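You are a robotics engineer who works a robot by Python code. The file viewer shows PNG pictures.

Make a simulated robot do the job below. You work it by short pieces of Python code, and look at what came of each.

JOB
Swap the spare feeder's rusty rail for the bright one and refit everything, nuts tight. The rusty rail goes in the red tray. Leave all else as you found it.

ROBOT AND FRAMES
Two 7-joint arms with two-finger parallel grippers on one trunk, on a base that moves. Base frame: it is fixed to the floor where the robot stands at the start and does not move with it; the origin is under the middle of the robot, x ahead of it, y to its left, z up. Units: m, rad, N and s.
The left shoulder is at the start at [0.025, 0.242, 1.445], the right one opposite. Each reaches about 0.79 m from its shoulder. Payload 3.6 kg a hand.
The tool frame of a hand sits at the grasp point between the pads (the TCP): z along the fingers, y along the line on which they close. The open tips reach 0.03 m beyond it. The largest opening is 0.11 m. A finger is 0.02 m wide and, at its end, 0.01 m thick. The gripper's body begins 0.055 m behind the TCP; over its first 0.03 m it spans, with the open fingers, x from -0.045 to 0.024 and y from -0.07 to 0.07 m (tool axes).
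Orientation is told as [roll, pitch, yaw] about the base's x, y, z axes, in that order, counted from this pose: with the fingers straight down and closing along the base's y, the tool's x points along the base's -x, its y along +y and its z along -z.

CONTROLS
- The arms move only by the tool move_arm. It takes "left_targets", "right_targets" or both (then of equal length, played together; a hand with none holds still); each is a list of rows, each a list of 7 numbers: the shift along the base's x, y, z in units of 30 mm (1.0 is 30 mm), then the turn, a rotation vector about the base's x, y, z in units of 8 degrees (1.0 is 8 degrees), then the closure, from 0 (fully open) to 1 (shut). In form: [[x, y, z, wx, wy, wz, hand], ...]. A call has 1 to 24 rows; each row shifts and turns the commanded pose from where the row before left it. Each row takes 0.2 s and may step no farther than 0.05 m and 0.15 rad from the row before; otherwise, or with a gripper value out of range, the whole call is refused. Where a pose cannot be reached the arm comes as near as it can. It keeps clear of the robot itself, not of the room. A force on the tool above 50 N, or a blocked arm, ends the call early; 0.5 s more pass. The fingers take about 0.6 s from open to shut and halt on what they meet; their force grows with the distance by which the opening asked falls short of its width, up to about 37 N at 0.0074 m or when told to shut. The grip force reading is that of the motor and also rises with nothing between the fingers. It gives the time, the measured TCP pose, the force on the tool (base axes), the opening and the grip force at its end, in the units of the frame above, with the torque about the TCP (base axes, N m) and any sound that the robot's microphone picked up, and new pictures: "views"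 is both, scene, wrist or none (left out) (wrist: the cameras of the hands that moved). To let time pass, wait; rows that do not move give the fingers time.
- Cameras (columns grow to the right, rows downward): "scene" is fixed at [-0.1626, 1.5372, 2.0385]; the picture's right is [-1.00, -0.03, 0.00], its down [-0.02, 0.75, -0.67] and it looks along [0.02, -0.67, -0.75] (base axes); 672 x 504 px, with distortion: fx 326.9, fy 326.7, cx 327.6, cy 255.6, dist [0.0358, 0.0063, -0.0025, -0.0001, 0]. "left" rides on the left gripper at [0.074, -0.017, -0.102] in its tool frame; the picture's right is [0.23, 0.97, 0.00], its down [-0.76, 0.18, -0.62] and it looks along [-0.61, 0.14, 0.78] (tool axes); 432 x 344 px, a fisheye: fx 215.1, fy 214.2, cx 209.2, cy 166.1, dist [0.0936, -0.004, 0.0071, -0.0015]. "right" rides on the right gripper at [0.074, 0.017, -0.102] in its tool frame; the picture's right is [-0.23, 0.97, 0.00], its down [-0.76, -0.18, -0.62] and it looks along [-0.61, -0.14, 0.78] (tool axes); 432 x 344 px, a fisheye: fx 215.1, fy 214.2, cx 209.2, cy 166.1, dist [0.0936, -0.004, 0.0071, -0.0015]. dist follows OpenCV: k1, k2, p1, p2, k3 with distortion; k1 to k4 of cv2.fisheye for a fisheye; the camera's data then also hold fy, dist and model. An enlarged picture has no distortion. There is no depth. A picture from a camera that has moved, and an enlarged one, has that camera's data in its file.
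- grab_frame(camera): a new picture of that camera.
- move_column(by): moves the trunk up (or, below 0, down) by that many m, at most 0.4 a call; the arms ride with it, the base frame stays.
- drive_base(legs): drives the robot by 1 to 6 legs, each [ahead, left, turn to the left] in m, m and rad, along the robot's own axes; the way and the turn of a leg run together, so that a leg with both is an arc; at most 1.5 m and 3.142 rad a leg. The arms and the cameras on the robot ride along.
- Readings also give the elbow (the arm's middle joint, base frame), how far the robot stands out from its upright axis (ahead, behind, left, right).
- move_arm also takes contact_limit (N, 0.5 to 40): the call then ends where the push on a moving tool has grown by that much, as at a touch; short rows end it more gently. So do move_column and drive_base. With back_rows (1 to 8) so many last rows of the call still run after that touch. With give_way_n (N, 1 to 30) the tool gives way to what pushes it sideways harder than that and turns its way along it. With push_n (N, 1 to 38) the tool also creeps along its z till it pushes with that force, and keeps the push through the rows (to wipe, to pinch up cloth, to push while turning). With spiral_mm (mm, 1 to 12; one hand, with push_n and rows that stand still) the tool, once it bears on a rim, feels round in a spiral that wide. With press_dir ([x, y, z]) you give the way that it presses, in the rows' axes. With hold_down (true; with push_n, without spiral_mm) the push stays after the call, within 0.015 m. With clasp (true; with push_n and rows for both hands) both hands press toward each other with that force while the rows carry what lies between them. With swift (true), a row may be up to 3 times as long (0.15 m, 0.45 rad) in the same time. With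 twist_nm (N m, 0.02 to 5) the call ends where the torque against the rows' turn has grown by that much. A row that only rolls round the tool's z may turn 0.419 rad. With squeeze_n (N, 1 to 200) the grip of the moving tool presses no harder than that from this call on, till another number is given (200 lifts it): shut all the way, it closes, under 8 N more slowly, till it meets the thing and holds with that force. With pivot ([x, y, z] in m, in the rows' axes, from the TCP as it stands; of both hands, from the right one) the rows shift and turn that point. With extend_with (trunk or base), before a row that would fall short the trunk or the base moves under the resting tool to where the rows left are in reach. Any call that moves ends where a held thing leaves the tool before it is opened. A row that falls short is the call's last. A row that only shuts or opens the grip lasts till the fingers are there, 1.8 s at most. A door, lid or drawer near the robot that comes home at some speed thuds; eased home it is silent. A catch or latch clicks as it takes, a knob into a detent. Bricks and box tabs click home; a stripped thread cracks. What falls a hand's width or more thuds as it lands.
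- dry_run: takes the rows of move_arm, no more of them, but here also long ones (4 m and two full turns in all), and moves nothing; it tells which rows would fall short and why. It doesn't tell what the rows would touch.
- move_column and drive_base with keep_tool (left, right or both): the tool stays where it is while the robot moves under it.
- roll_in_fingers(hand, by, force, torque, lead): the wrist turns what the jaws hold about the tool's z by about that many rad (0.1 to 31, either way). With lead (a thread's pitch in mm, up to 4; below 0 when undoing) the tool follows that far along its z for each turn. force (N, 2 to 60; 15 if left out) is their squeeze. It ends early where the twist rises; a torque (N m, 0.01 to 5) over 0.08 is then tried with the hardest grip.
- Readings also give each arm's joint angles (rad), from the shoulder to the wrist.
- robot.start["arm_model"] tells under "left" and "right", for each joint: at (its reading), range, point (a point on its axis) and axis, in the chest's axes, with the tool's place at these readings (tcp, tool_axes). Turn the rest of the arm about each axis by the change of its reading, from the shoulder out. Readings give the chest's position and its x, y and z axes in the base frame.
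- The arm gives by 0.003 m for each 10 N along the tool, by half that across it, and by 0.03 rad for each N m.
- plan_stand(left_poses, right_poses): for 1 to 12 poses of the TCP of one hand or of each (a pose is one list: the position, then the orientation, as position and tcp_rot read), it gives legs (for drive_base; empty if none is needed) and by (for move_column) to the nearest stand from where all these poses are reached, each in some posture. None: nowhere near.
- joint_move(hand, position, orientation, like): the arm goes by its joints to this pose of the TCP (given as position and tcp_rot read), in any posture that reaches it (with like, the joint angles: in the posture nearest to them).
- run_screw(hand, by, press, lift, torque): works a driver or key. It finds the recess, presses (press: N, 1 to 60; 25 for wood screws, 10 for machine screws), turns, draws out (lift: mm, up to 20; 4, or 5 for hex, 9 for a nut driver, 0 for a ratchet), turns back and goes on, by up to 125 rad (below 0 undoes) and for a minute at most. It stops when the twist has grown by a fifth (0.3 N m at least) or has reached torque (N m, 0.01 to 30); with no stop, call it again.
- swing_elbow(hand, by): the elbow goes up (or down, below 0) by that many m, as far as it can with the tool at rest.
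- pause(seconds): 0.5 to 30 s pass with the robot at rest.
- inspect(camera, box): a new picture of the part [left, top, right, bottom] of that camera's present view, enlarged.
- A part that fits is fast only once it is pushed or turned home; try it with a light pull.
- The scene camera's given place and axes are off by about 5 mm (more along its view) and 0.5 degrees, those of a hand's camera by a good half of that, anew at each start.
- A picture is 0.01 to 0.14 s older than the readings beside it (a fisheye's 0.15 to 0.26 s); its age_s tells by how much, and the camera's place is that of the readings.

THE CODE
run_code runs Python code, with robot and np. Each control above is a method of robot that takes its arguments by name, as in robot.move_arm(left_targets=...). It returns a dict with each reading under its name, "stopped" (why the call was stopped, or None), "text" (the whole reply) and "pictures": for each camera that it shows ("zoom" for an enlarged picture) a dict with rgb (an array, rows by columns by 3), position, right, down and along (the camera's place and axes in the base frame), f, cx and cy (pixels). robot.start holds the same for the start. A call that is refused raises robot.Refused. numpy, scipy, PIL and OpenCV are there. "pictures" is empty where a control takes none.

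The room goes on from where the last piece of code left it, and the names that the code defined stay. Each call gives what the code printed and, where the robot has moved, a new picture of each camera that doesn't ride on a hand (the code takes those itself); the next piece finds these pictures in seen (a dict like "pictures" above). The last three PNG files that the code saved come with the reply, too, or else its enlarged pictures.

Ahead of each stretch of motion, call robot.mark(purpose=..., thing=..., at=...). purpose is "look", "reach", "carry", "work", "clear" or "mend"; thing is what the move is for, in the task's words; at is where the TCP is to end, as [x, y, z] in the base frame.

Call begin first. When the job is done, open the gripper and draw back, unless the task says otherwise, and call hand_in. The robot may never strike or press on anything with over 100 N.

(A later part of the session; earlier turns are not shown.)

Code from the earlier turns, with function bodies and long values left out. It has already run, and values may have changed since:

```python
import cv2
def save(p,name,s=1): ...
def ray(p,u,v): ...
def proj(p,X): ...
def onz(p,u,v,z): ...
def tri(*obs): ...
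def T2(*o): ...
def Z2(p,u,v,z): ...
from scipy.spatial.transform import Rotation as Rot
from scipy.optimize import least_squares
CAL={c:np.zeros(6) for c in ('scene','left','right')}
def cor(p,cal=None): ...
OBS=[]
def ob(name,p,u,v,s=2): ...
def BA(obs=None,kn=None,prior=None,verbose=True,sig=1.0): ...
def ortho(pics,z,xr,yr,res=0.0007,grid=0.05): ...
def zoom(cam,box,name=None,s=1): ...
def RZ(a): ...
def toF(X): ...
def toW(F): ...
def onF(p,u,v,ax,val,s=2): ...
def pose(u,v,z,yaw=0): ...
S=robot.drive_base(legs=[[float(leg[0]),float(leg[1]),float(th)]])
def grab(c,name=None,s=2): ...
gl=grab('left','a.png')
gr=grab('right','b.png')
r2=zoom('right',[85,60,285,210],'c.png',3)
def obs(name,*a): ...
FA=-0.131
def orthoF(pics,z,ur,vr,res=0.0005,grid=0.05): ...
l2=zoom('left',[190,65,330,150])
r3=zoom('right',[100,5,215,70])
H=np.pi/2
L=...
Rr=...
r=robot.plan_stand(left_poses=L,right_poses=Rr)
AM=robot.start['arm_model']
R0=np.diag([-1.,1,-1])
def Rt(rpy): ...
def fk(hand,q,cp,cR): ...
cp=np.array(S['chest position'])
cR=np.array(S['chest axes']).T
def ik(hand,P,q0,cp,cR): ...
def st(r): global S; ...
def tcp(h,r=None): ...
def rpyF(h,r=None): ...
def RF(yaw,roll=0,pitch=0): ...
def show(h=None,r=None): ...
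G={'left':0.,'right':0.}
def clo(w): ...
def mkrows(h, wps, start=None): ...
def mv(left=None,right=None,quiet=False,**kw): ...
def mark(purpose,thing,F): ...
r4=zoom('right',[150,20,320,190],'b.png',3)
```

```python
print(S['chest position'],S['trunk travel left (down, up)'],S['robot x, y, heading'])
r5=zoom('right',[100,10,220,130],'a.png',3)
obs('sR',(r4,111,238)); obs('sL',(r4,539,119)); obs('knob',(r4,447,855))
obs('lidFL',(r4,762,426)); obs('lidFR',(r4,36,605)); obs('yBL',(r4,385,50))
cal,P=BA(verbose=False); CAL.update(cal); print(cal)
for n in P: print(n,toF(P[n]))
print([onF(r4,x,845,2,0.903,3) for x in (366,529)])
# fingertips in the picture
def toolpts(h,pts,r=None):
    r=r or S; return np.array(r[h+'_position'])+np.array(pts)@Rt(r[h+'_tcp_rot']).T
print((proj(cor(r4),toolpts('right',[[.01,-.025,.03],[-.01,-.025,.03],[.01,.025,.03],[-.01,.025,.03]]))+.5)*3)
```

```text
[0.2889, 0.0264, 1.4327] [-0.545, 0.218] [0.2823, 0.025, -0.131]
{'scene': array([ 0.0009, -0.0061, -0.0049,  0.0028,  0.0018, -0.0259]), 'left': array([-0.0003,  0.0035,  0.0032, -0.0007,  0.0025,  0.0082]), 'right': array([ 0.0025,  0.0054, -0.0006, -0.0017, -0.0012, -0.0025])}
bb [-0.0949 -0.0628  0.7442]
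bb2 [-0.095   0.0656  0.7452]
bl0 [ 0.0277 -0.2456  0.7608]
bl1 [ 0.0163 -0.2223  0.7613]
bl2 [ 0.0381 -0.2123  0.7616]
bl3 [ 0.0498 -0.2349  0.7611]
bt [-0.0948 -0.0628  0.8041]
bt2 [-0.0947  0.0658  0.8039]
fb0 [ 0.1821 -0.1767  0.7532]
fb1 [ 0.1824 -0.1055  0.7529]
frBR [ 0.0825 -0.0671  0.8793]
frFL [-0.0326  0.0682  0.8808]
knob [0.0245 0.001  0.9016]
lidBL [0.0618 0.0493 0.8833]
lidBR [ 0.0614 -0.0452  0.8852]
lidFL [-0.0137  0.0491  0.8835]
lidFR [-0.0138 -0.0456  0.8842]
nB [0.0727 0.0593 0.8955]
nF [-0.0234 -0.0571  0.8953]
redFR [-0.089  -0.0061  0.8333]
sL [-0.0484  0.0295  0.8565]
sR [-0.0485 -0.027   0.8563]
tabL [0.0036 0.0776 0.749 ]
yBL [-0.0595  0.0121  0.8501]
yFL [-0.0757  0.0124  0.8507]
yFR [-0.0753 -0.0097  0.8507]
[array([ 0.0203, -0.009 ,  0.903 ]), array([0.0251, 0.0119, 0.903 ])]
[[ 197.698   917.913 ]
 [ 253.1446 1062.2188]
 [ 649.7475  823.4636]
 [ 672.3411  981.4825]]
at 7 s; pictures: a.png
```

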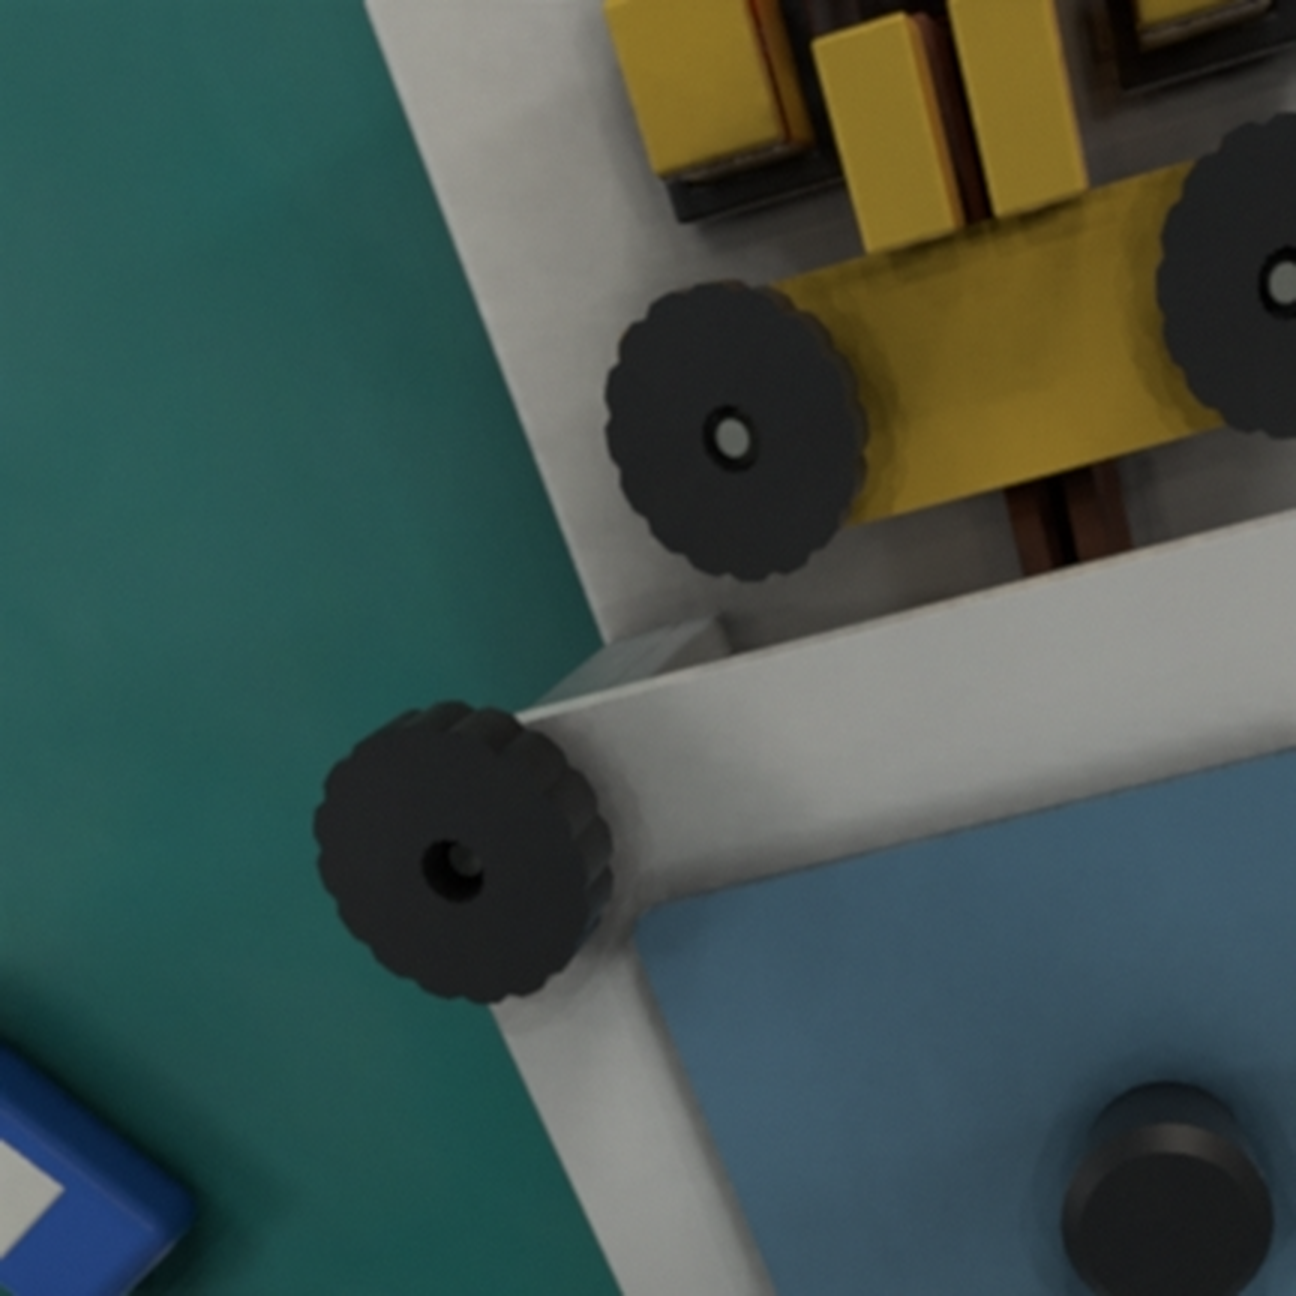

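```python
TOB=[]  # tool-frame landmarks: (pic, tool xyz, world xyz, u, v)
def tob(p,pt,u,v,s=3,r=None):
    TOB.append((p,toolpts(p['cam'],[pt],r)[0],(u+.5)/s-.5,(v+.5)/s-.5))
tob(r4,[.01,-.025,.03],184,903); tob(r4,[-.01,-.025,.03],238,1048); tob(r4,[.01,.025,.03],647,806)
ZP={}
def BA(verbose=True,sig=0.6,tsig=3.0):
    obs_=[o for o in OBS]; 
    cnt={}
    for o in obs_: cnt.setdefault(o[0],set()).add(tuple(np.round(o[1]['position'],4)))
    names=sorted(n for n in cnt if len(cnt[n])>1); obs_=[o for o in obs_ if o[0] in names]
    cams=['scene','left','right']
    key=lambda p:(p['cam'],)+tuple(np.round(p['position'],4))
    poses=sorted({key(o[1]) for o in obs_ if o[1]['cam']!='scene'})
    X0=[tri(*[(cor(p),u,v) for m,p,u,v in obs_ if m==n])[0] for n in names]
    nP=6*len(poses)
    x0=np.concatenate([CAL[c] for c in cams]+[np.zeros(nP)]+X0)
    ps={'scene':[.007]*3+[.004,.004,.007],'left':[.004]*3+[.002]*3,'right':[.004]*3+[.002]*3}
    pics={}
    for i,o in enumerate(obs_): pics.setdefault(id(o[1]),(o[1],[]))[1].append(i)
    idx=np.array([names.index(o[0]) for o in obs_]); uv=np.array([o[2:] for o in obs_])
    def res(x,raw=False):
        cal={c:x[6*i:6*i+6] for i,c in enumerate(cams)}; dp=x[18:18+nP].reshape(-1,6); X=x[18+nP:].reshape(-1,3)
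        r=np.zeros((len(obs_),2))
        for p,ii in pics.values():
            c=cal[p['cam']]+(dp[poses.index(key(p))] if p['cam']!='scene' else 0)
            r[ii]=proj(cor(p,{p['cam']:c}),X[idx[ii]])-uv[ii]
        if raw: return r
        r=(r/sig).ravel(); r=np.sign(r)*np.sqrt(2*(np.sqrt(1+r*r)-1))
        e=[r]+[cal[c]/ps[c] for c in cams]+[(dp/([.0015]*3+[.0004]*3)).ravel()]
        e+=[(proj(cor(p,cal),W)[0]-[u,v])/(tsig*p['f']/550) for p,W,u,v in TOB]
        e+=[[(X[names.index(n)][2]-z)/s_] for n,(z,s_) in ZP.items() if n in names]
        return np.concatenate(e)
    s=least_squares(res,x0,x_scale=0.001,max_nfev=40)
    cal={c:s.x[6*i:6*i+6] for i,c in enumerate(cams)}; P=dict(zip(names,s.x[18+nP:].reshape(-1,3)))
    cov=np.linalg.inv(s.jac.T@s.jac); sd=np.sqrt(np.diag(cov))[18+nP:].reshape(-1,3)
    r=res(s.x,True); CAL.update(cal)
    if verbose:
        print(cal)
        for j,n in enumerate(names):
            if verbose is True or n in verbose: print(n,toF(P[n]),'sd',np.round(sd[j]*1000,1),[round(float(np.hypot(*r[i])),1) for i,o in enumerate(obs_) if o[0]==n])
        print('tool',[np.round(proj(cor(p,cal),W)[0]-[u,v],1) for p,W,u,v in TOB])
        print('pose dev',np.round(s.x[18:18+nP].reshape(-1,6)*1000,1).tolist())
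    return P
obs('sR',(r5,732,438)); obs('nF',(r5,453,871)); obs('yFR',(r5,812,42)); obs('yBL',(r5,1088,190))
P=BA()
```

```text
{'scene': array([ 0.002 , -0.0092, -0.0035,  0.0025,  0.0006, -0.0126]), 'left': array([-0.0027,  0.0034,  0.0017, -0.0015,  0.003 ,  0.0067]), 'right': array([ 0.0004,  0.0036, -0.0024, -0.0004,  0.    , -0.0031])}
bb [-0.0935 -0.0624  0.7478] sd [1.1 0.9 1.7] [1.0, 0.9]
bb2 [-0.0937  0.0654  0.7489] sd [1.  1.  1.7] [0.1, 0.1]
bl0 [ 0.0287 -0.2441  0.7646] sd [1.2 1.3 2. ] [0.2, 0.4, 0.3]
bl1 [ 0.0173 -0.2208  0.7651] sd [1.1 1.2 2. ] [0.4, 0.7, 0.4]
bl2 [ 0.0389 -0.2109  0.7655] sd [1.2 1.2 2. ] [0.6, 0.2, 0.9]
bl3 [ 0.0505 -0.2334  0.765 ] sd [1.2 1.3 2.1] [0.8, 0.3, 1.0]
bt [-0.0935 -0.0624  0.8073] sd [0.9 0.8 1.6] [0.3, 0.3, 1.1]
bt2 [-0.0936  0.0654  0.807 ] sd [1.  0.8 1.6] [0.5, 0.1, 0.6]
fb0 [ 0.1822 -0.1755  0.7572] sd [1.6 1.3 2.3] [0.2, 0.2]
fb1 [ 0.1824 -0.1047  0.7569] sd [1.6 1.1 2.2] [0.3, 0.3]
frBR [ 0.0827 -0.0667  0.8823] sd [1.7 2.4 2.4] [0.9, 0.4]
frFL [-0.0321  0.0678  0.8836] sd [0.9 0.8 1.4] [2.3, 2.3, 0.4]
knob [0.0246 0.0011 0.9045] sd [0.9 0.7 1.4] [0.8, 0.4, 0.1, 0.8]
lidBL [0.0617 0.0493 0.8865] sd [1.2 1.2 1.8] [0.7, 0.4]
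lidBR [ 0.0616 -0.0449  0.8882] sd [1.5 2.  2.2] [0.6, 0.6]
lidFL [-0.0132  0.0488  0.8865] sd [0.9 0.7 1.4] [1.1, 2.0, 1.2, 0.2]
lidFR [-0.0133 -0.0452  0.8873] sd [0.9 0.8 1.6] [2.1, 0.8, 0.2]
nB [0.0725 0.059  0.8985] sd [1.  0.8 1.5] [0.3, 0.1]
nF [-0.023  -0.0564  0.8983] sd [0.8 0.7 1.4] [0.4, 0.4, 0.2, 0.6]
redFR [-0.0879 -0.0061  0.8363] sd [0.9 0.8 1.5] [0.8, 2.7, 0.5]
sL [-0.0476  0.0293  0.8594] sd [0.9 0.7 1.4] [0.3, 0.3, 0.3, 0.2]
sR [-0.0476 -0.0268  0.8593] sd [0.9 0.7 1.5] [0.3, 0.3, 0.6, 0.4, 0.3]
tabL [0.0042 0.0774 0.753 ] sd [1.2 1.1 1.8] [0.0, 0.0]
yBL [-0.0585  0.0122  0.8531] sd [0.9 0.7 1.5] [1.6, 0.3, 1.1, 0.7, 0.6]
yFL [-0.0747  0.0124  0.8537] sd [0.9 0.8 1.5] [1.6, 0.2, 0.9]
yFR [-0.0744 -0.0097  0.8536] sd [0.9 0.7 1.5] [0.4, 1.5, 0.7, 0.3]
tool [array([1.6, 0.2]), array([2.2, 0.1]), array([-2.7,  1.2])]
pose dev [[-0.4, 0.5, 0.2, -0.1, 0.1, 0.3], [-0.0, 1.3, 0.7, 0.4, -0.1, -0.1], [0.4, -1.0, -1.0, -0.5, 0.0, -0.1]]
at 7 s; pictures: none, as the robot has not moved
```

```python
FO=toW([0.004,0.0013,0])
print(tcp('right')[0])
mark('reach','lid',[0.0205,0,0.922])
st(robot.move_column(by=-0.035)); show()
mv(right=[(0.0205,0,0.922,0,0.034,0.01)])
r6=zoom('right',[160,80,270,190],'a.png',3)
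st(robot.move_arm(right_targets=[[0,0,0,0,0,0,1]],squeeze_n=20)); G['right']=1; show('right')
r7=zoom('right',[160,80,270,190],'b.png',3)
```

```text
[ 0.0155 -0.0005  0.9651]
left F [-0.0215  0.1855  1.0205] rot [ 0.001  0.001 -0.003] w 0.1101 g 0.1 f [ 0.2 -0.2 -0.2] tq [0.04, -0.03, -0.02] q [ 0.3  -0.14  0.05  1.77  1.04 -2.77  1.13]
right F [ 0.0167 -0.0019  0.9303] rot [ 0.002 -0.002  0.   ] w 0.05 g 0.0 f [-0.5 -0.6  0.7] tq [0.0, -0.02, 0.01] q [ 1.22 -0.13 -2.03  0.85 -1.94  1.2  -2.39]
right F [ 0.0211 -0.0004  0.9215] rot [ 0.002 -0.002  0.   ] w 0.0341 g 0.0 f [-0.4  0.3  0.3] tq [0.04, -0.03, 0.02] q [ 1.18 -0.16 -2.03  0.77 -1.93  1.19 -2.44]
  | right joints allow a turn about the tool's z of: [5.76, -0.524]
right F [0.0209 0.0002 0.9225] rot [-0.002  0.006 -0.001] w 0.0204 g 18.3 f [ 0.5 -0.4  0.9] tq [-0.09, 0.03, 0.03] q [ 1.18 -0.17 -2.03  0.75 -1.92  1.2  -2.46]
  | right joints allow a turn about the tool's z of: [5.76, -0.524]
at 10 s; pictures: scene, a.png, b.png
```

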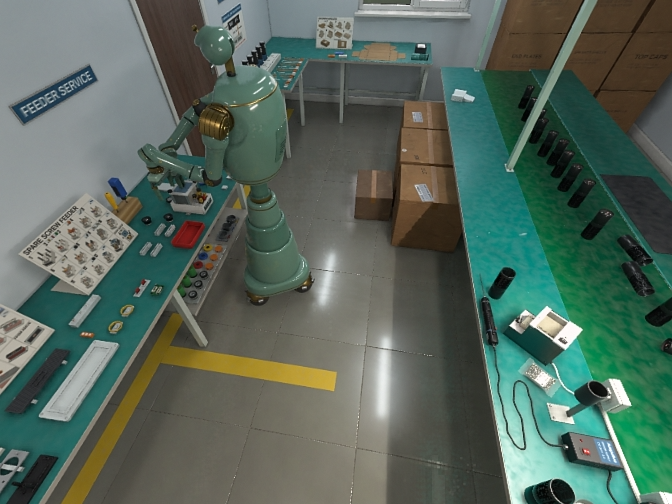

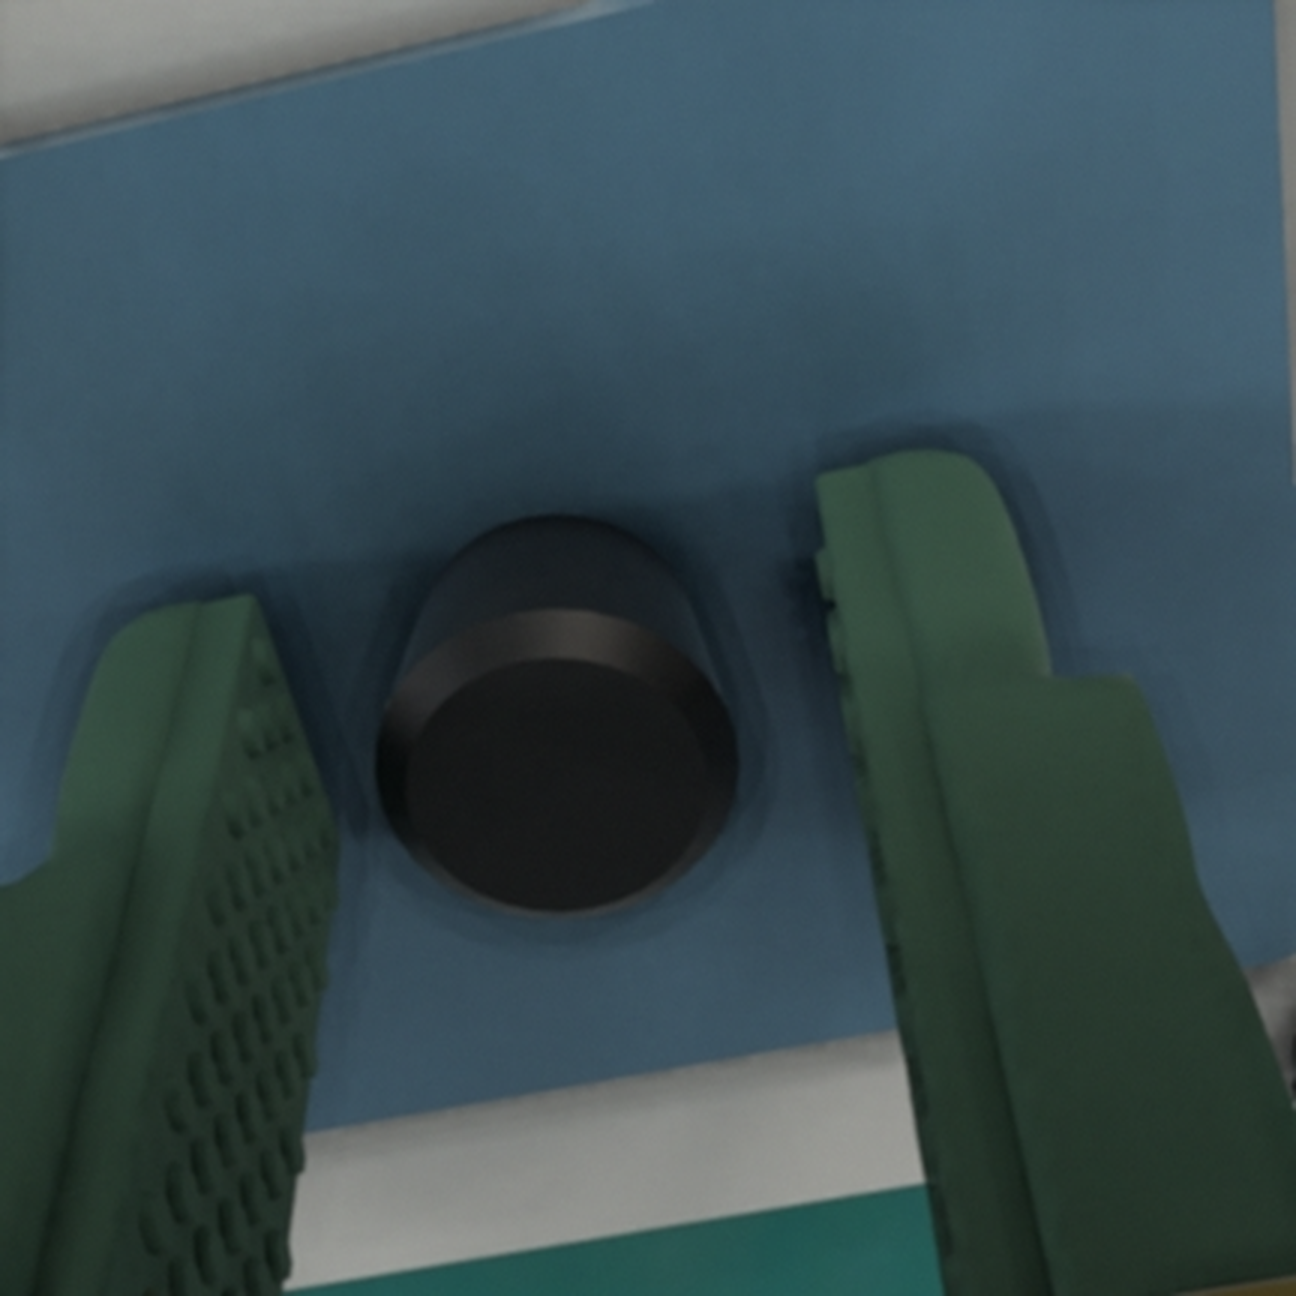

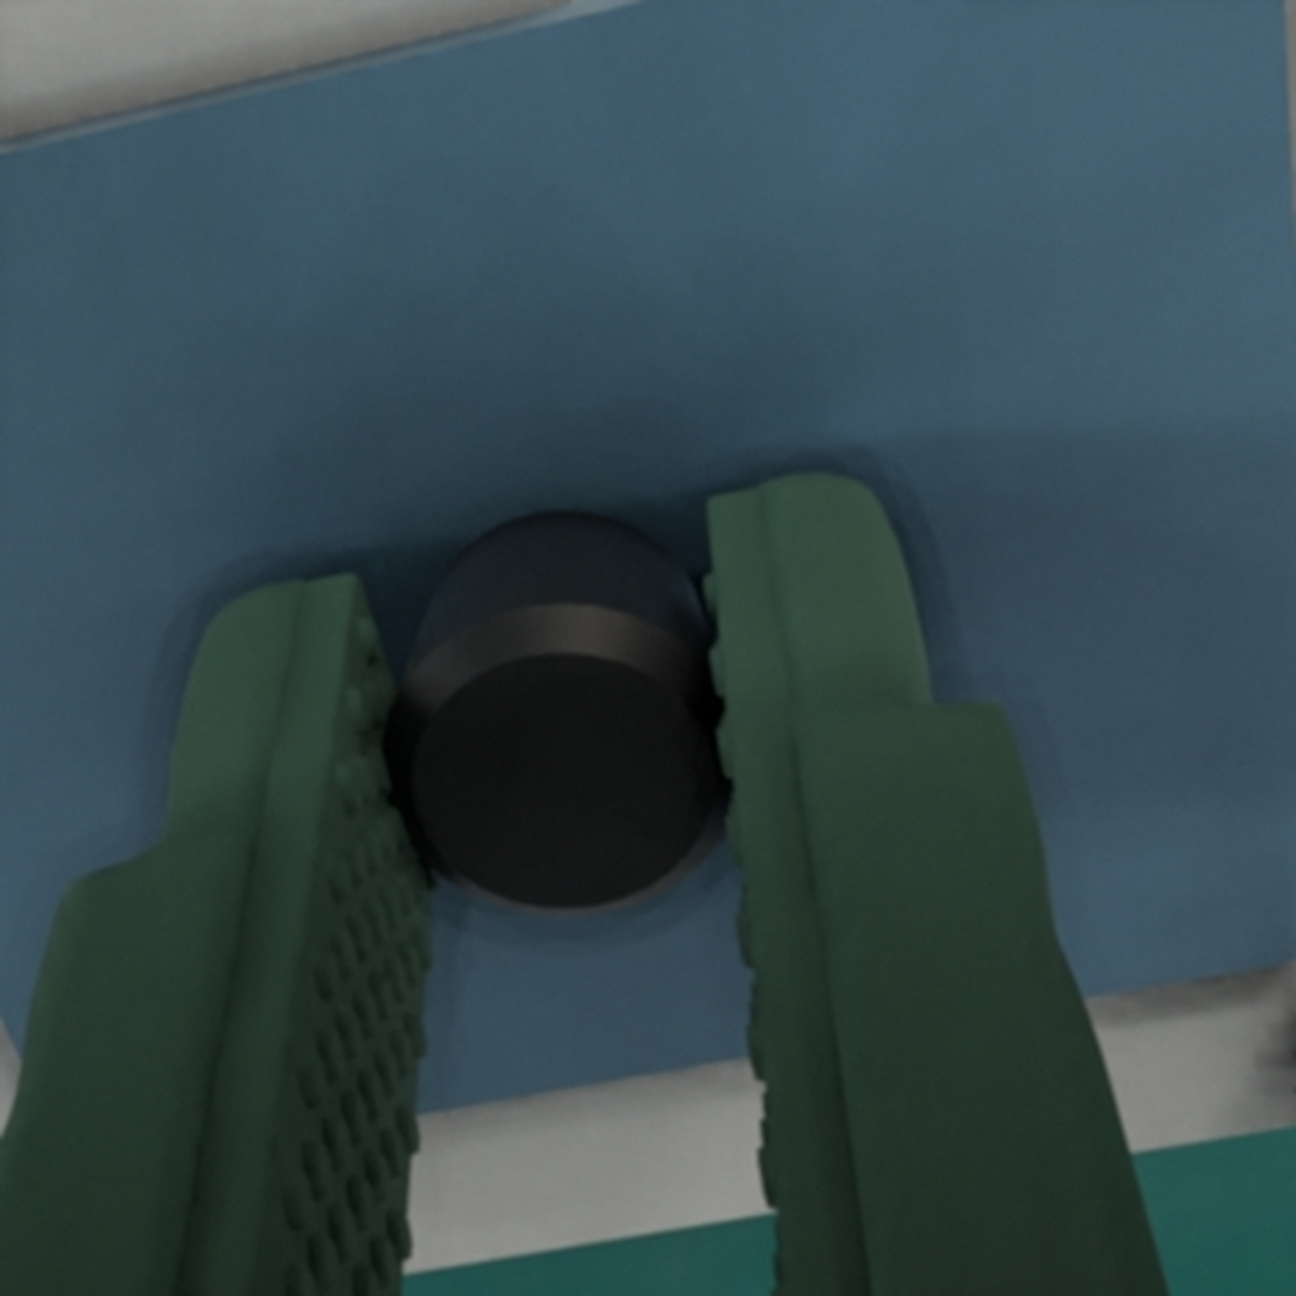

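```python
LOG=[]
def st(r):
    global S
    S=r; LOG.append({k:v for k,v in r.items() if k!='pictures'}); return r
REC={'lid':dict(at=np.array([0.0205,0,0.922]),pic=r7,full=grab('right'))}
mark('carry','lid',[-0.105,-0.45,0.79])
mv(right=[(0.0205,0,0.932,0,None,0.005),(0.0205,0,0.965,0,None,0.017)])
if not S['stopped'] and S['right_width']>0.015:
    lh=zoom('left',[0,0,160,170],'a.png',3)
    mv(right=[(0.0,-0.08,0.975,0),(-0.105,-0.45,0.965,0,None,0.045)])
    st(robot.move_column(by=-0.155)); show(); print(S['chest position'])
    g=grab('right','b.png'); g=grab('left','c.png')
```

```text
right F [ 0.0208 -0.0008  0.9642] rot [ 0.    -0.001 -0.001] w 0.0204 g 18.2 f [ 0.1 -0.3 -0.9] tq [-0.02, 0.02, 0.04] q [ 1.3  -0.09 -2.02  0.98 -1.94  1.25 -2.35]
  | right joints allow a turn about the tool's z of: [5.585, -0.698]
right F [-0.1043 -0.4485  0.9706] rot [ 0.    -0.001 -0.001] w 0.0204 g 18.2 f [ 1.6 -0.1 -0.5] tq [0.01, 0.0, -0.03] q [ 1.45  1.23 -2.22  1.79 -2.11  0.96 -2.71]
  | right joints allow a turn about the tool's z of: [5.934, -0.349]
left F [-0.0225  0.1848  0.8536] rot [-0.003  0.032 -0.002] w 0.1101 g 0.1 f [-0.1  0.3  0.2] tq [0.03, 0.0, 0.06] q [ 0.29 -0.14  0.04  1.85  1.14 -2.87  1.22]
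right F [-0.1053 -0.4492  0.8112] rot [ 0.    -0.001 -0.001] w 0.0204 g 17.5 f [ 0.3 -0.2 -0.5] tq [-0.01, 0.0, 0.01] q [ 1.08  1.34 -1.72  1.87 -2.27  1.09 -2.76]
[0.3204, 0.0215, 1.2423]
at 17 s; pictures: scene, a.png, b.png, c.png
```

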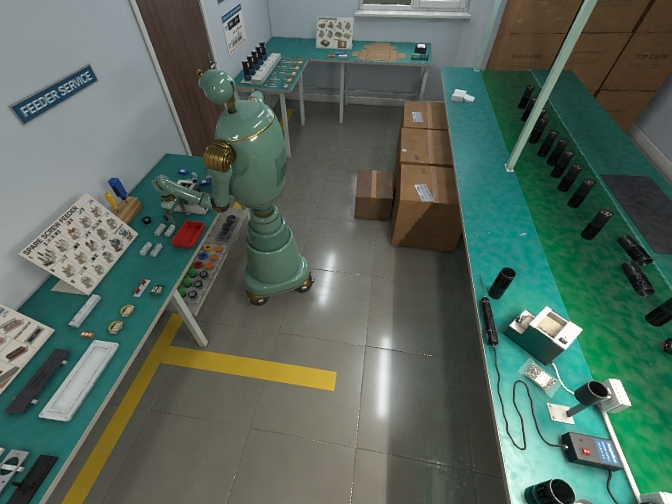

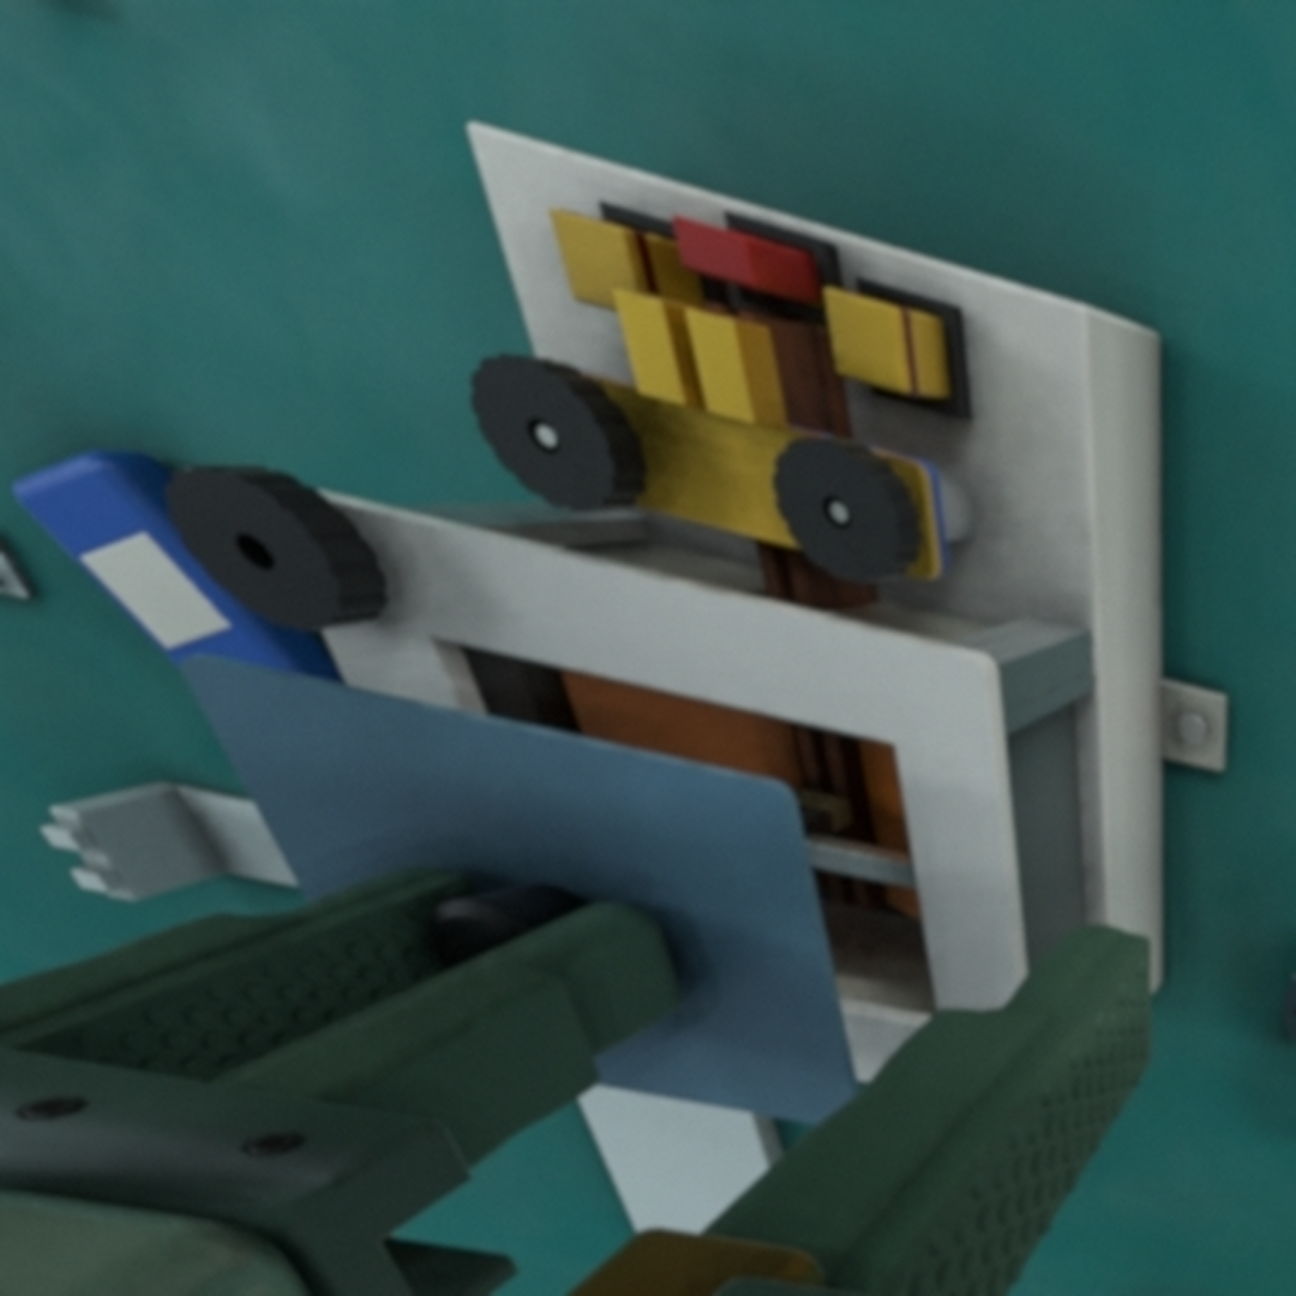

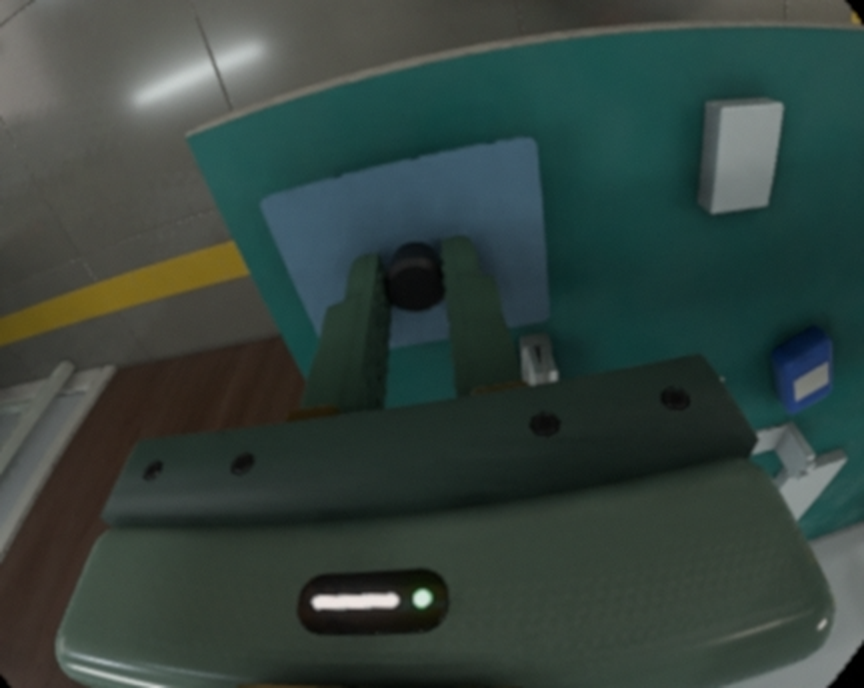

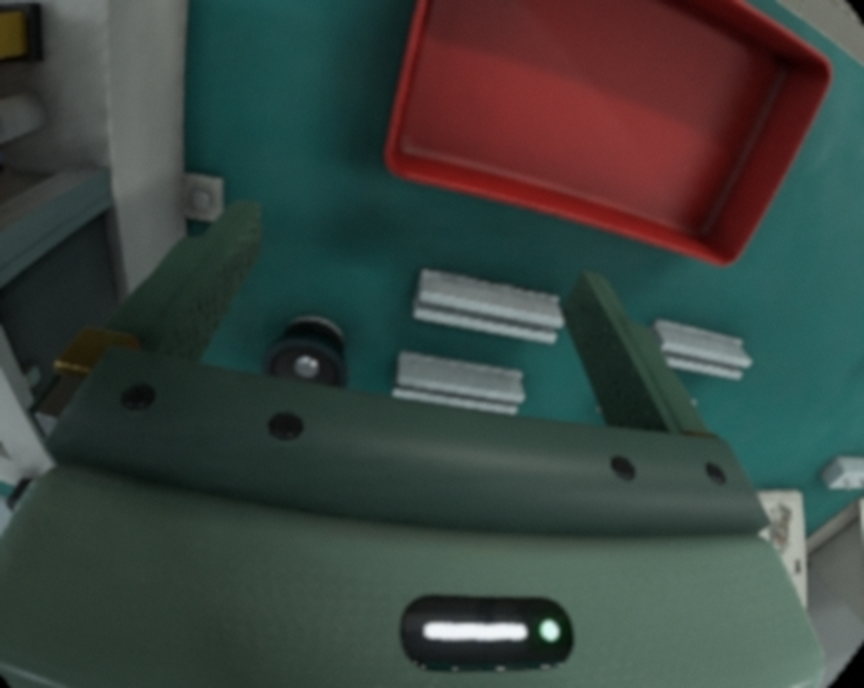

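```python
print(S['chest axes'],S['left_elbow'],S['right_elbow'])
mv(right=[(-0.105,-0.45,0.798,0,None,0.013)],quiet=True)
mv(right=[(-0.105,-0.45,0.780,0,None,0.003)],contact_limit=3)
print(S['text'])
```

```text
[[0.9856, -0.134, -0.1028], [0.1347, 0.9909, 0.0], [0.1019, -0.0138, 0.9947]] [0.4512, 0.2022, 0.9459] [0.3466, -0.5266, 1.1789]
right F [-0.1048 -0.4494  0.7927] rot [ 0.    -0.001 -0.001] w 0.0204 g 17.9 f [-0.3 -0.3 -1.1] tq [0.0, 0.03, 0.0] q [ 1.05  1.31 -1.73  1.82 -2.27  1.04 -2.75]
STOPPED stopped in row 4 (right hand): the force on the tool changed by as much as was asked; the commanded pose now lies on the row's line, as far along as the tool got
  | right joints allow a turn about the tool's z of: [5.934, -0.349]
  | stopped in row 4 (right hand): the force on the tool changed by as much as was asked; the commanded pose now lies on the row's line, as far along as the tool got
time: 18.6
left_position: [0.7169, 0.1835, 0.8531]
left_tcp_rot: [-0.003, 0.034, -0.133]
left_ft_force: [0.8, -0.8, -0.5]
left_wrist_torque: [0.0, 0.0, -0.01]
left_width: 0.1101
left_grip_force: 0.0
left_joint angles: [0.293, -0.14, 0.037, 1.847, 1.141, -2.866, 1.222]
left_elbow: [0.4512, 0.2022, 0.9459]
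right_position: [0.5524, -0.4335, 0.7927]
right_tcp_rot: [0.0, -0.001, -0.132]
right_ft_force: [-0.3, -0.3, -1.1]
right_wrist_torque: [0.0, 0.03, 0.0]
right_width: 0.0204
right_grip_force: 17.9
right_joint angles: [1.047, 1.307, -1.726, 1.822, -2.274, 1.045, -2.747]
right_elbow: [0.3553, -0.523, 1.1714]
right joints allow a turn about the tool's z of: [5.934, -0.349]
trunk travel left (down, up): [-0.355, 0.408]
robot x, y, heading: [0.2824, 0.0249, -0.131]
stands out: [0.471, 0.323, 0.302, 0.601]
chest position: [0.3206, 0.0213, 1.2421]
chest axes: [[0.9856, -0.1339, -0.1031], [0.1346, 0.9909, 0.0001], [0.1021, -0.014, 0.9947]]
stopped in row 4 (right hand): the force on the tool changed by as much as was asked; the commanded pose now lies on the row's line, as far along as the tool got
at 19 s; pictures: scene
```

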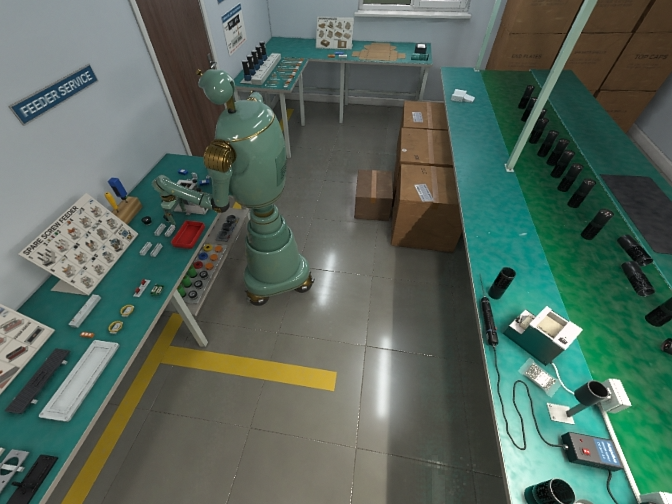

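```python
def rel(h,steps,**kw):
    # steps: (du,dv,dz,dyaw,opening or None,n)
    rows=[]; g=G[h]
    for s in steps:
        s=list(s)+[None]*(6-len(s)); n=s[5] or 1; g1=g if s[4] is None else clo(s[4])
        d=RZ(FA)@np.array(s[:3],float)
        for i in range(n): rows.append([float(x) for x in np.r_[d/n/0.03,0,0,(s[3] or 0)/n/np.radians(8),g+(g1-g)*(i+1)/n]])
        g=g1
    q=kw.pop('quiet',False)
    st(robot.move_arm(**{h+'_targets':rows},**kw)); G[h]=g
    if not q: show(h)
    return S
def grip(h,w,**kw):
    st(robot.move_arm(**{h+'_targets':[[0,0,0,0,0,0,clo(w)]]},**kw)); G[h]=clo(w); show(h)
REC['lid']['park']=np.array([-0.105,-0.45,0.7922])
mark('clear','lid',[-0.105,-0.45,0.85])
rel('right',[(0,0,-0.0005,0,None,1)],quiet=True); grip('right',0.04)
REC['lid']['parkpic']=zoom('right',[120,50,300,200])
mark('reach','front top nut',[-0.027,-0.0577,0.918])
mv(right=[(-0.105,-0.45,0.85,0,0.04,0.03),(-0.09,-0.35,0.93,-0.45),(-0.04,-0.12,0.965,-1.4),(-0.027,-0.0577,0.95,-H,0.042,0.025)])
g=grab('right','a.png'); r8=zoom('right',[130,10,310,190],'b.png',3)
```

```text
right F [-0.1054 -0.4515  0.7918] rot [ 0.    -0.001 -0.001] w 0.0395 g 0.1 f [0.5 0.3 0.2] tq [0.0, -0.01, -0.04] q [ 1.05  1.31 -1.73  1.82 -2.27  1.04 -2.75]
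  | right joints allow a turn about the tool's z of: [5.934, -0.349]
right F [-0.0256 -0.0562  0.9493] rot [-0.003 -0.002 -1.566] w 0.0417 g 0.0 f [ 0.1 -0.9  0.2] tq [0.01, 0.02, 0.02] q [ 1.32  0.31 -1.49  1.78 -2.55  1.98 -0.77]
  | right joints allow a turn about the tool's z of: [4.014, -2.618]
at 23 s; pictures: scene, a.png, b.png
```

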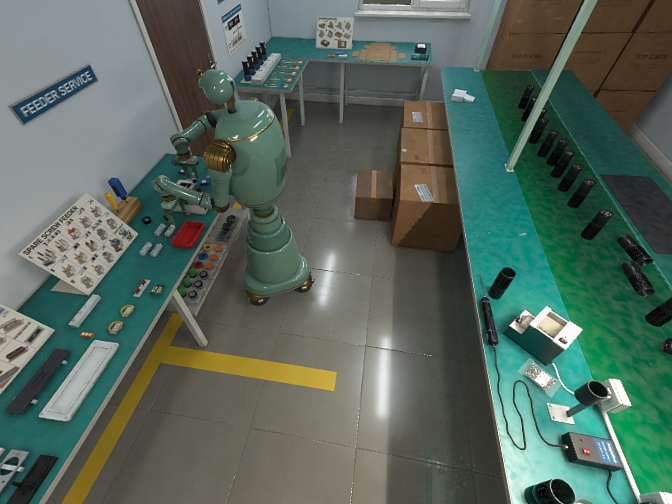

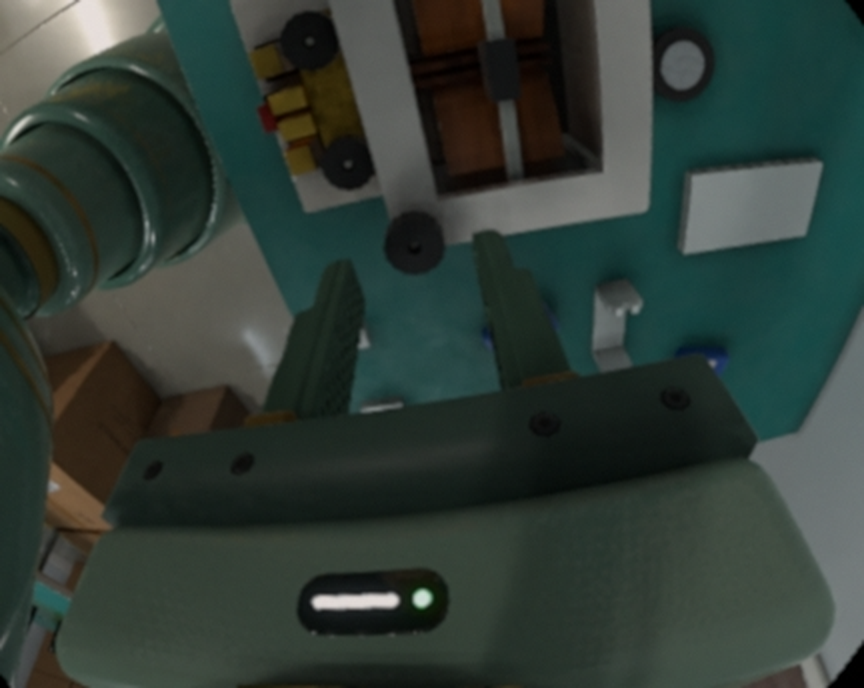

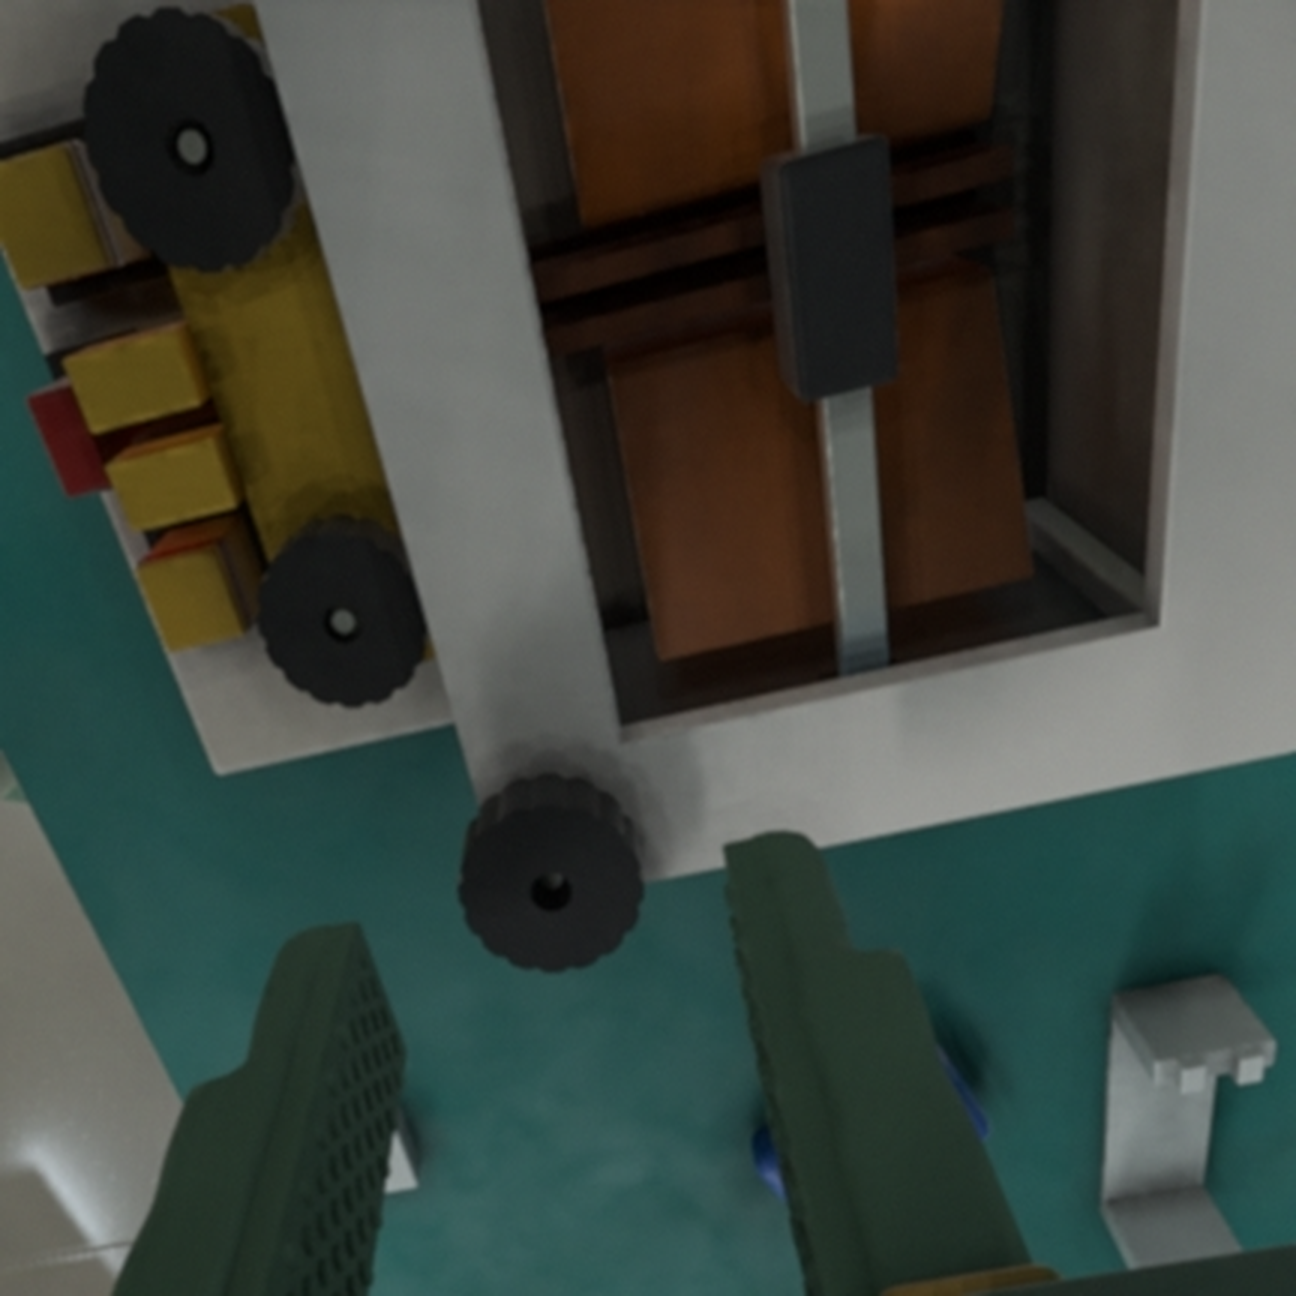

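```python
obs('sL',(r8,192,147)); obs('sR',(r8,343,622)); obs('nF',(r8,551,891)); obs('bt',(r8,219,775)); obs('yFL',(r8,65,358)); obs('yBL',(r8,184,321)); obs('yFR',(r8,133,531)); obs('redFR',(r8,68,497))
obs('knob',(r6,557,785))
obs('bt',(lh,467,122)); obs('bt2',(lh,1089,309)); obs('bb2',(lh,1160,333)); obs('sR',(lh,546,436)); obs('sL',(lh,839,511)); obs('nF',(lh,254,551)); obs('tabL',(lh,1192,727)); obs('yFR',(lh,613,291))
obs('opFR',(lh,430,637),(r8,620,742))
tob(r8,[.01,-.021,.03],358,921); tob(r8,[.01,.021,.03],723,845); tob(r8,[-.01,-.021,.03],408,1055)
import inspect as _i
def BA(verbose=True,sig=0.6,tsig=3.0):
    obs_=[o for o in OBS]; cnt={}
    for o in obs_: cnt.setdefault(o[0],set()).add(tuple(np.round(o[1]['position'],4)))
    names=sorted(n for n in cnt if len(cnt[n])>1); obs_=[o for o in obs_ if o[0] in names]
    cams=['scene','left','right']
    key=lambda p:(p['cam'],)+tuple(np.round(p['position'],4))
    poses=sorted({key(o[1]) for o in obs_ if o[1]['cam']!='scene'})
    X0=[tri(*[(cor(p),u,v) for m,p,u,v in obs_ if m==n])[0] for n in names]
    nP=6*len(poses)
    x0=np.concatenate([CAL[c] for c in cams]+[np.zeros(nP)]+X0)
    ps={'scene':[.007]*3+[.004,.004,.007],'left':[.004]*3+[.002]*3,'right':[.004]*3+[.002]*3}
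    pics={}
    for i,o in enumerate(obs_): pics.setdefault(id(o[1]),(o[1],[]))[1].append(i)
    idx=np.array([names.index(o[0]) for o in obs_]); uv=np.array([o[2:] for o in obs_])
    def res(x,raw=False):
        cal={c:x[6*i:6*i+6] for i,c in enumerate(cams)}; dp=x[18:18+nP].reshape(-1,6); X=x[18+nP:].reshape(-1,3)
        r=np.zeros((len(obs_),2))
        for p,ii in pics.values():
            c=cal[p['cam']]+(dp[poses.index(key(p))] if p['cam']!='scene' else 0)
            r[ii]=proj(cor(p,{p['cam']:c}),X[idx[ii]])-uv[ii]
        if raw: return r
        r=(r/sig).ravel(); r=np.sign(r)*np.sqrt(2*(np.sqrt(1+r*r)-1))
        e=[r]+[cal[c]/ps[c] for c in cams]+[(dp/([.0025]*3+[.0007]*3)).ravel()]
        e+=[(proj(cor(p,cal),W)[0]-[u,v])/(tsig*p['f']/550) for p,W,u,v in TOB]
        e+=[[(X[names.index(n)][2]-z)/s_] for n,(z,s_) in ZP.items() if n in names]
        return np.concatenate(e)
    s=least_squares(res,x0,x_scale=0.001,max_nfev=30)
    cal={c:s.x[6*i:6*i+6] for i,c in enumerate(cams)}; P=dict(zip(names,s.x[18+nP:].reshape(-1,3)))
    cov=np.linalg.inv(s.jac.T@s.jac); sd=np.sqrt(np.diag(cov))[18+nP:].reshape(-1,3)
    r=res(s.x,True); CAL.update(cal)
    DP.clear(); DP.update(zip(poses,s.x[18:18+nP].reshape(-1,6)))
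    if verbose:
        print(cal)
        for j,n in enumerate(names):
            if verbose is True or n in verbose: print(n,toF(P[n]),'sd',np.round(sd[j]*1000,1),[round(float(np.hypot(*r[i])),1) for i,o in enumerate(obs_) if o[0]==n])
        print('tool',[np.round(proj(cor(p,cal),W)[0]-[u,v],1).tolist() for p,W,u,v in TOB])
        print('pose dev',np.round(s.x[18:18+nP].reshape(-1,6)*1000,1).tolist())
    return P
DP={}
P=BA()
```

```text
{'scene': array([ 0.0032, -0.0094, -0.0042,  0.0009, -0.    , -0.0061]), 'left': array([-0.0019,  0.0019,  0.002 , -0.002 ,  0.0018,  0.0056]), 'right': array([ 0.0007,  0.0019, -0.003 ,  0.001 , -0.0006, -0.0032])}
bb [-0.0981 -0.0636  0.7498] sd [0.8 0.8 1.5] [0.8, 0.6]
bb2 [-0.0985  0.0637  0.7507] sd [0.8 0.9 1.4] [0.3, 0.1, 0.4]
bl0 [ 0.0233 -0.2441  0.7671] sd [0.9 1.3 1.8] [0.2, 0.3, 0.2]
bl1 [ 0.012  -0.221   0.7675] sd [0.8 1.2 1.7] [0.3, 0.7, 0.4]
bl2 [ 0.0336 -0.2111  0.7679] sd [0.9 1.2 1.7] [0.6, 0.2, 0.9]
bl3 [ 0.0451 -0.2335  0.7675] sd [0.9 1.3 1.8] [0.8, 0.2, 1.0]
bt [-0.0981 -0.0636  0.8091] sd [0.6 0.7 1.3] [0.3, 0.1, 0.9, 0.2, 0.2]
bt2 [-0.098   0.0637  0.8084] sd [0.7 0.7 1.3] [0.1, 0.1, 1.0, 0.4]
fb0 [ 0.1761 -0.1761  0.7594] sd [1.4 1.3 2. ] [0.2, 0.3]
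fb1 [ 0.1764 -0.1057  0.7589] sd [1.4 1.1 2. ] [0.4, 0.4]
frBR [ 0.0775 -0.0679  0.8836] sd [1.6 2.5 2.3] [1.2, 0.5]
frFL [-0.0369  0.066   0.8847] sd [0.6 0.6 1.1] [2.3, 2.3, 0.3]
knob [ 0.0196 -0.0003  0.9057] sd [0.6 0.5 1.1] [0.8, 0.6, 0.1, 0.5, 0.1]
lidBL [0.0566 0.0475 0.8876] sd [1.  1.1 1.5] [0.6, 0.4]
lidBR [ 0.0564 -0.0461  0.8896] sd [1.3 2.  2. ] [0.7, 0.8]
lidFL [-0.0181  0.0472  0.8876] sd [0.6 0.6 1.2] [1.0, 1.9, 1.1, 0.2]
lidFR [-0.0182 -0.0463  0.8887] sd [0.6 0.7 1.3] [2.1, 0.8, 0.2]
nB [0.0673 0.0574 0.8996] sd [0.7 0.6 1.2] [0.0, 0.0]
nF [-0.028  -0.0575  0.8997] sd [0.5 0.6 1.1] [0.4, 0.4, 0.2, 0.7, 0.3, 0.2]
opFR [-0.0155 -0.0448  0.886 ] sd [0.6 0.8 1.5] [0.3, 0.2]
redFR [-0.0929 -0.0071  0.8383] sd [0.6 0.6 1.2] [1.3, 2.1, 0.5, 0.3]
sL [-0.0524  0.0277  0.8608] sd [0.6 0.6 1.1] [0.3, 0.4, 0.4, 0.2, 0.3, 0.3]
sR [-0.0524 -0.0281  0.8608] sd [0.6 0.6 1.2] [0.2, 0.3, 0.7, 0.3, 0.3, 0.4, 0.2]
tabL [-0.0008  0.0753  0.7545] sd [0.8 0.9 1.5] [0.2, 0.2, 0.4]
yBL [-0.0632  0.0107  0.8545] sd [0.6 0.6 1.2] [2.0, 0.3, 1.5, 0.5, 0.4, 2.9]
yFL [-0.0792  0.0108  0.855 ] sd [0.6 0.6 1.2] [1.8, 0.3, 0.7, 0.3]
yFR [-0.079  -0.011   0.8552] sd [0.6 0.6 1.2] [0.3, 1.4, 0.4, 0.3, 0.5, 0.7]
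tool [[-1.5, 2.3], [-0.7, 2.0], [-6.2, 3.5], [4.7, -2.4], [1.1, -1.9], [4.5, -1.4]]
pose dev [[-0.9, 1.3, -0.3, -0.0, 0.7, 0.9], [0.2, -0.6, 1.0, -0.2, -0.5, -0.2], [-0.9, 1.2, 0.7, 0.5, -0.2, -0.3], [0.3, -3.0, -1.8, -1.4, 0.4, -0.5], [0.6, 1.0, 0.1, 0.6, -0.4, -0.0], [1.2, 0.2, -0.1, -0.0, -0.4, -0.1]]
at 23 s; pictures: none, as the robot has not moved
```

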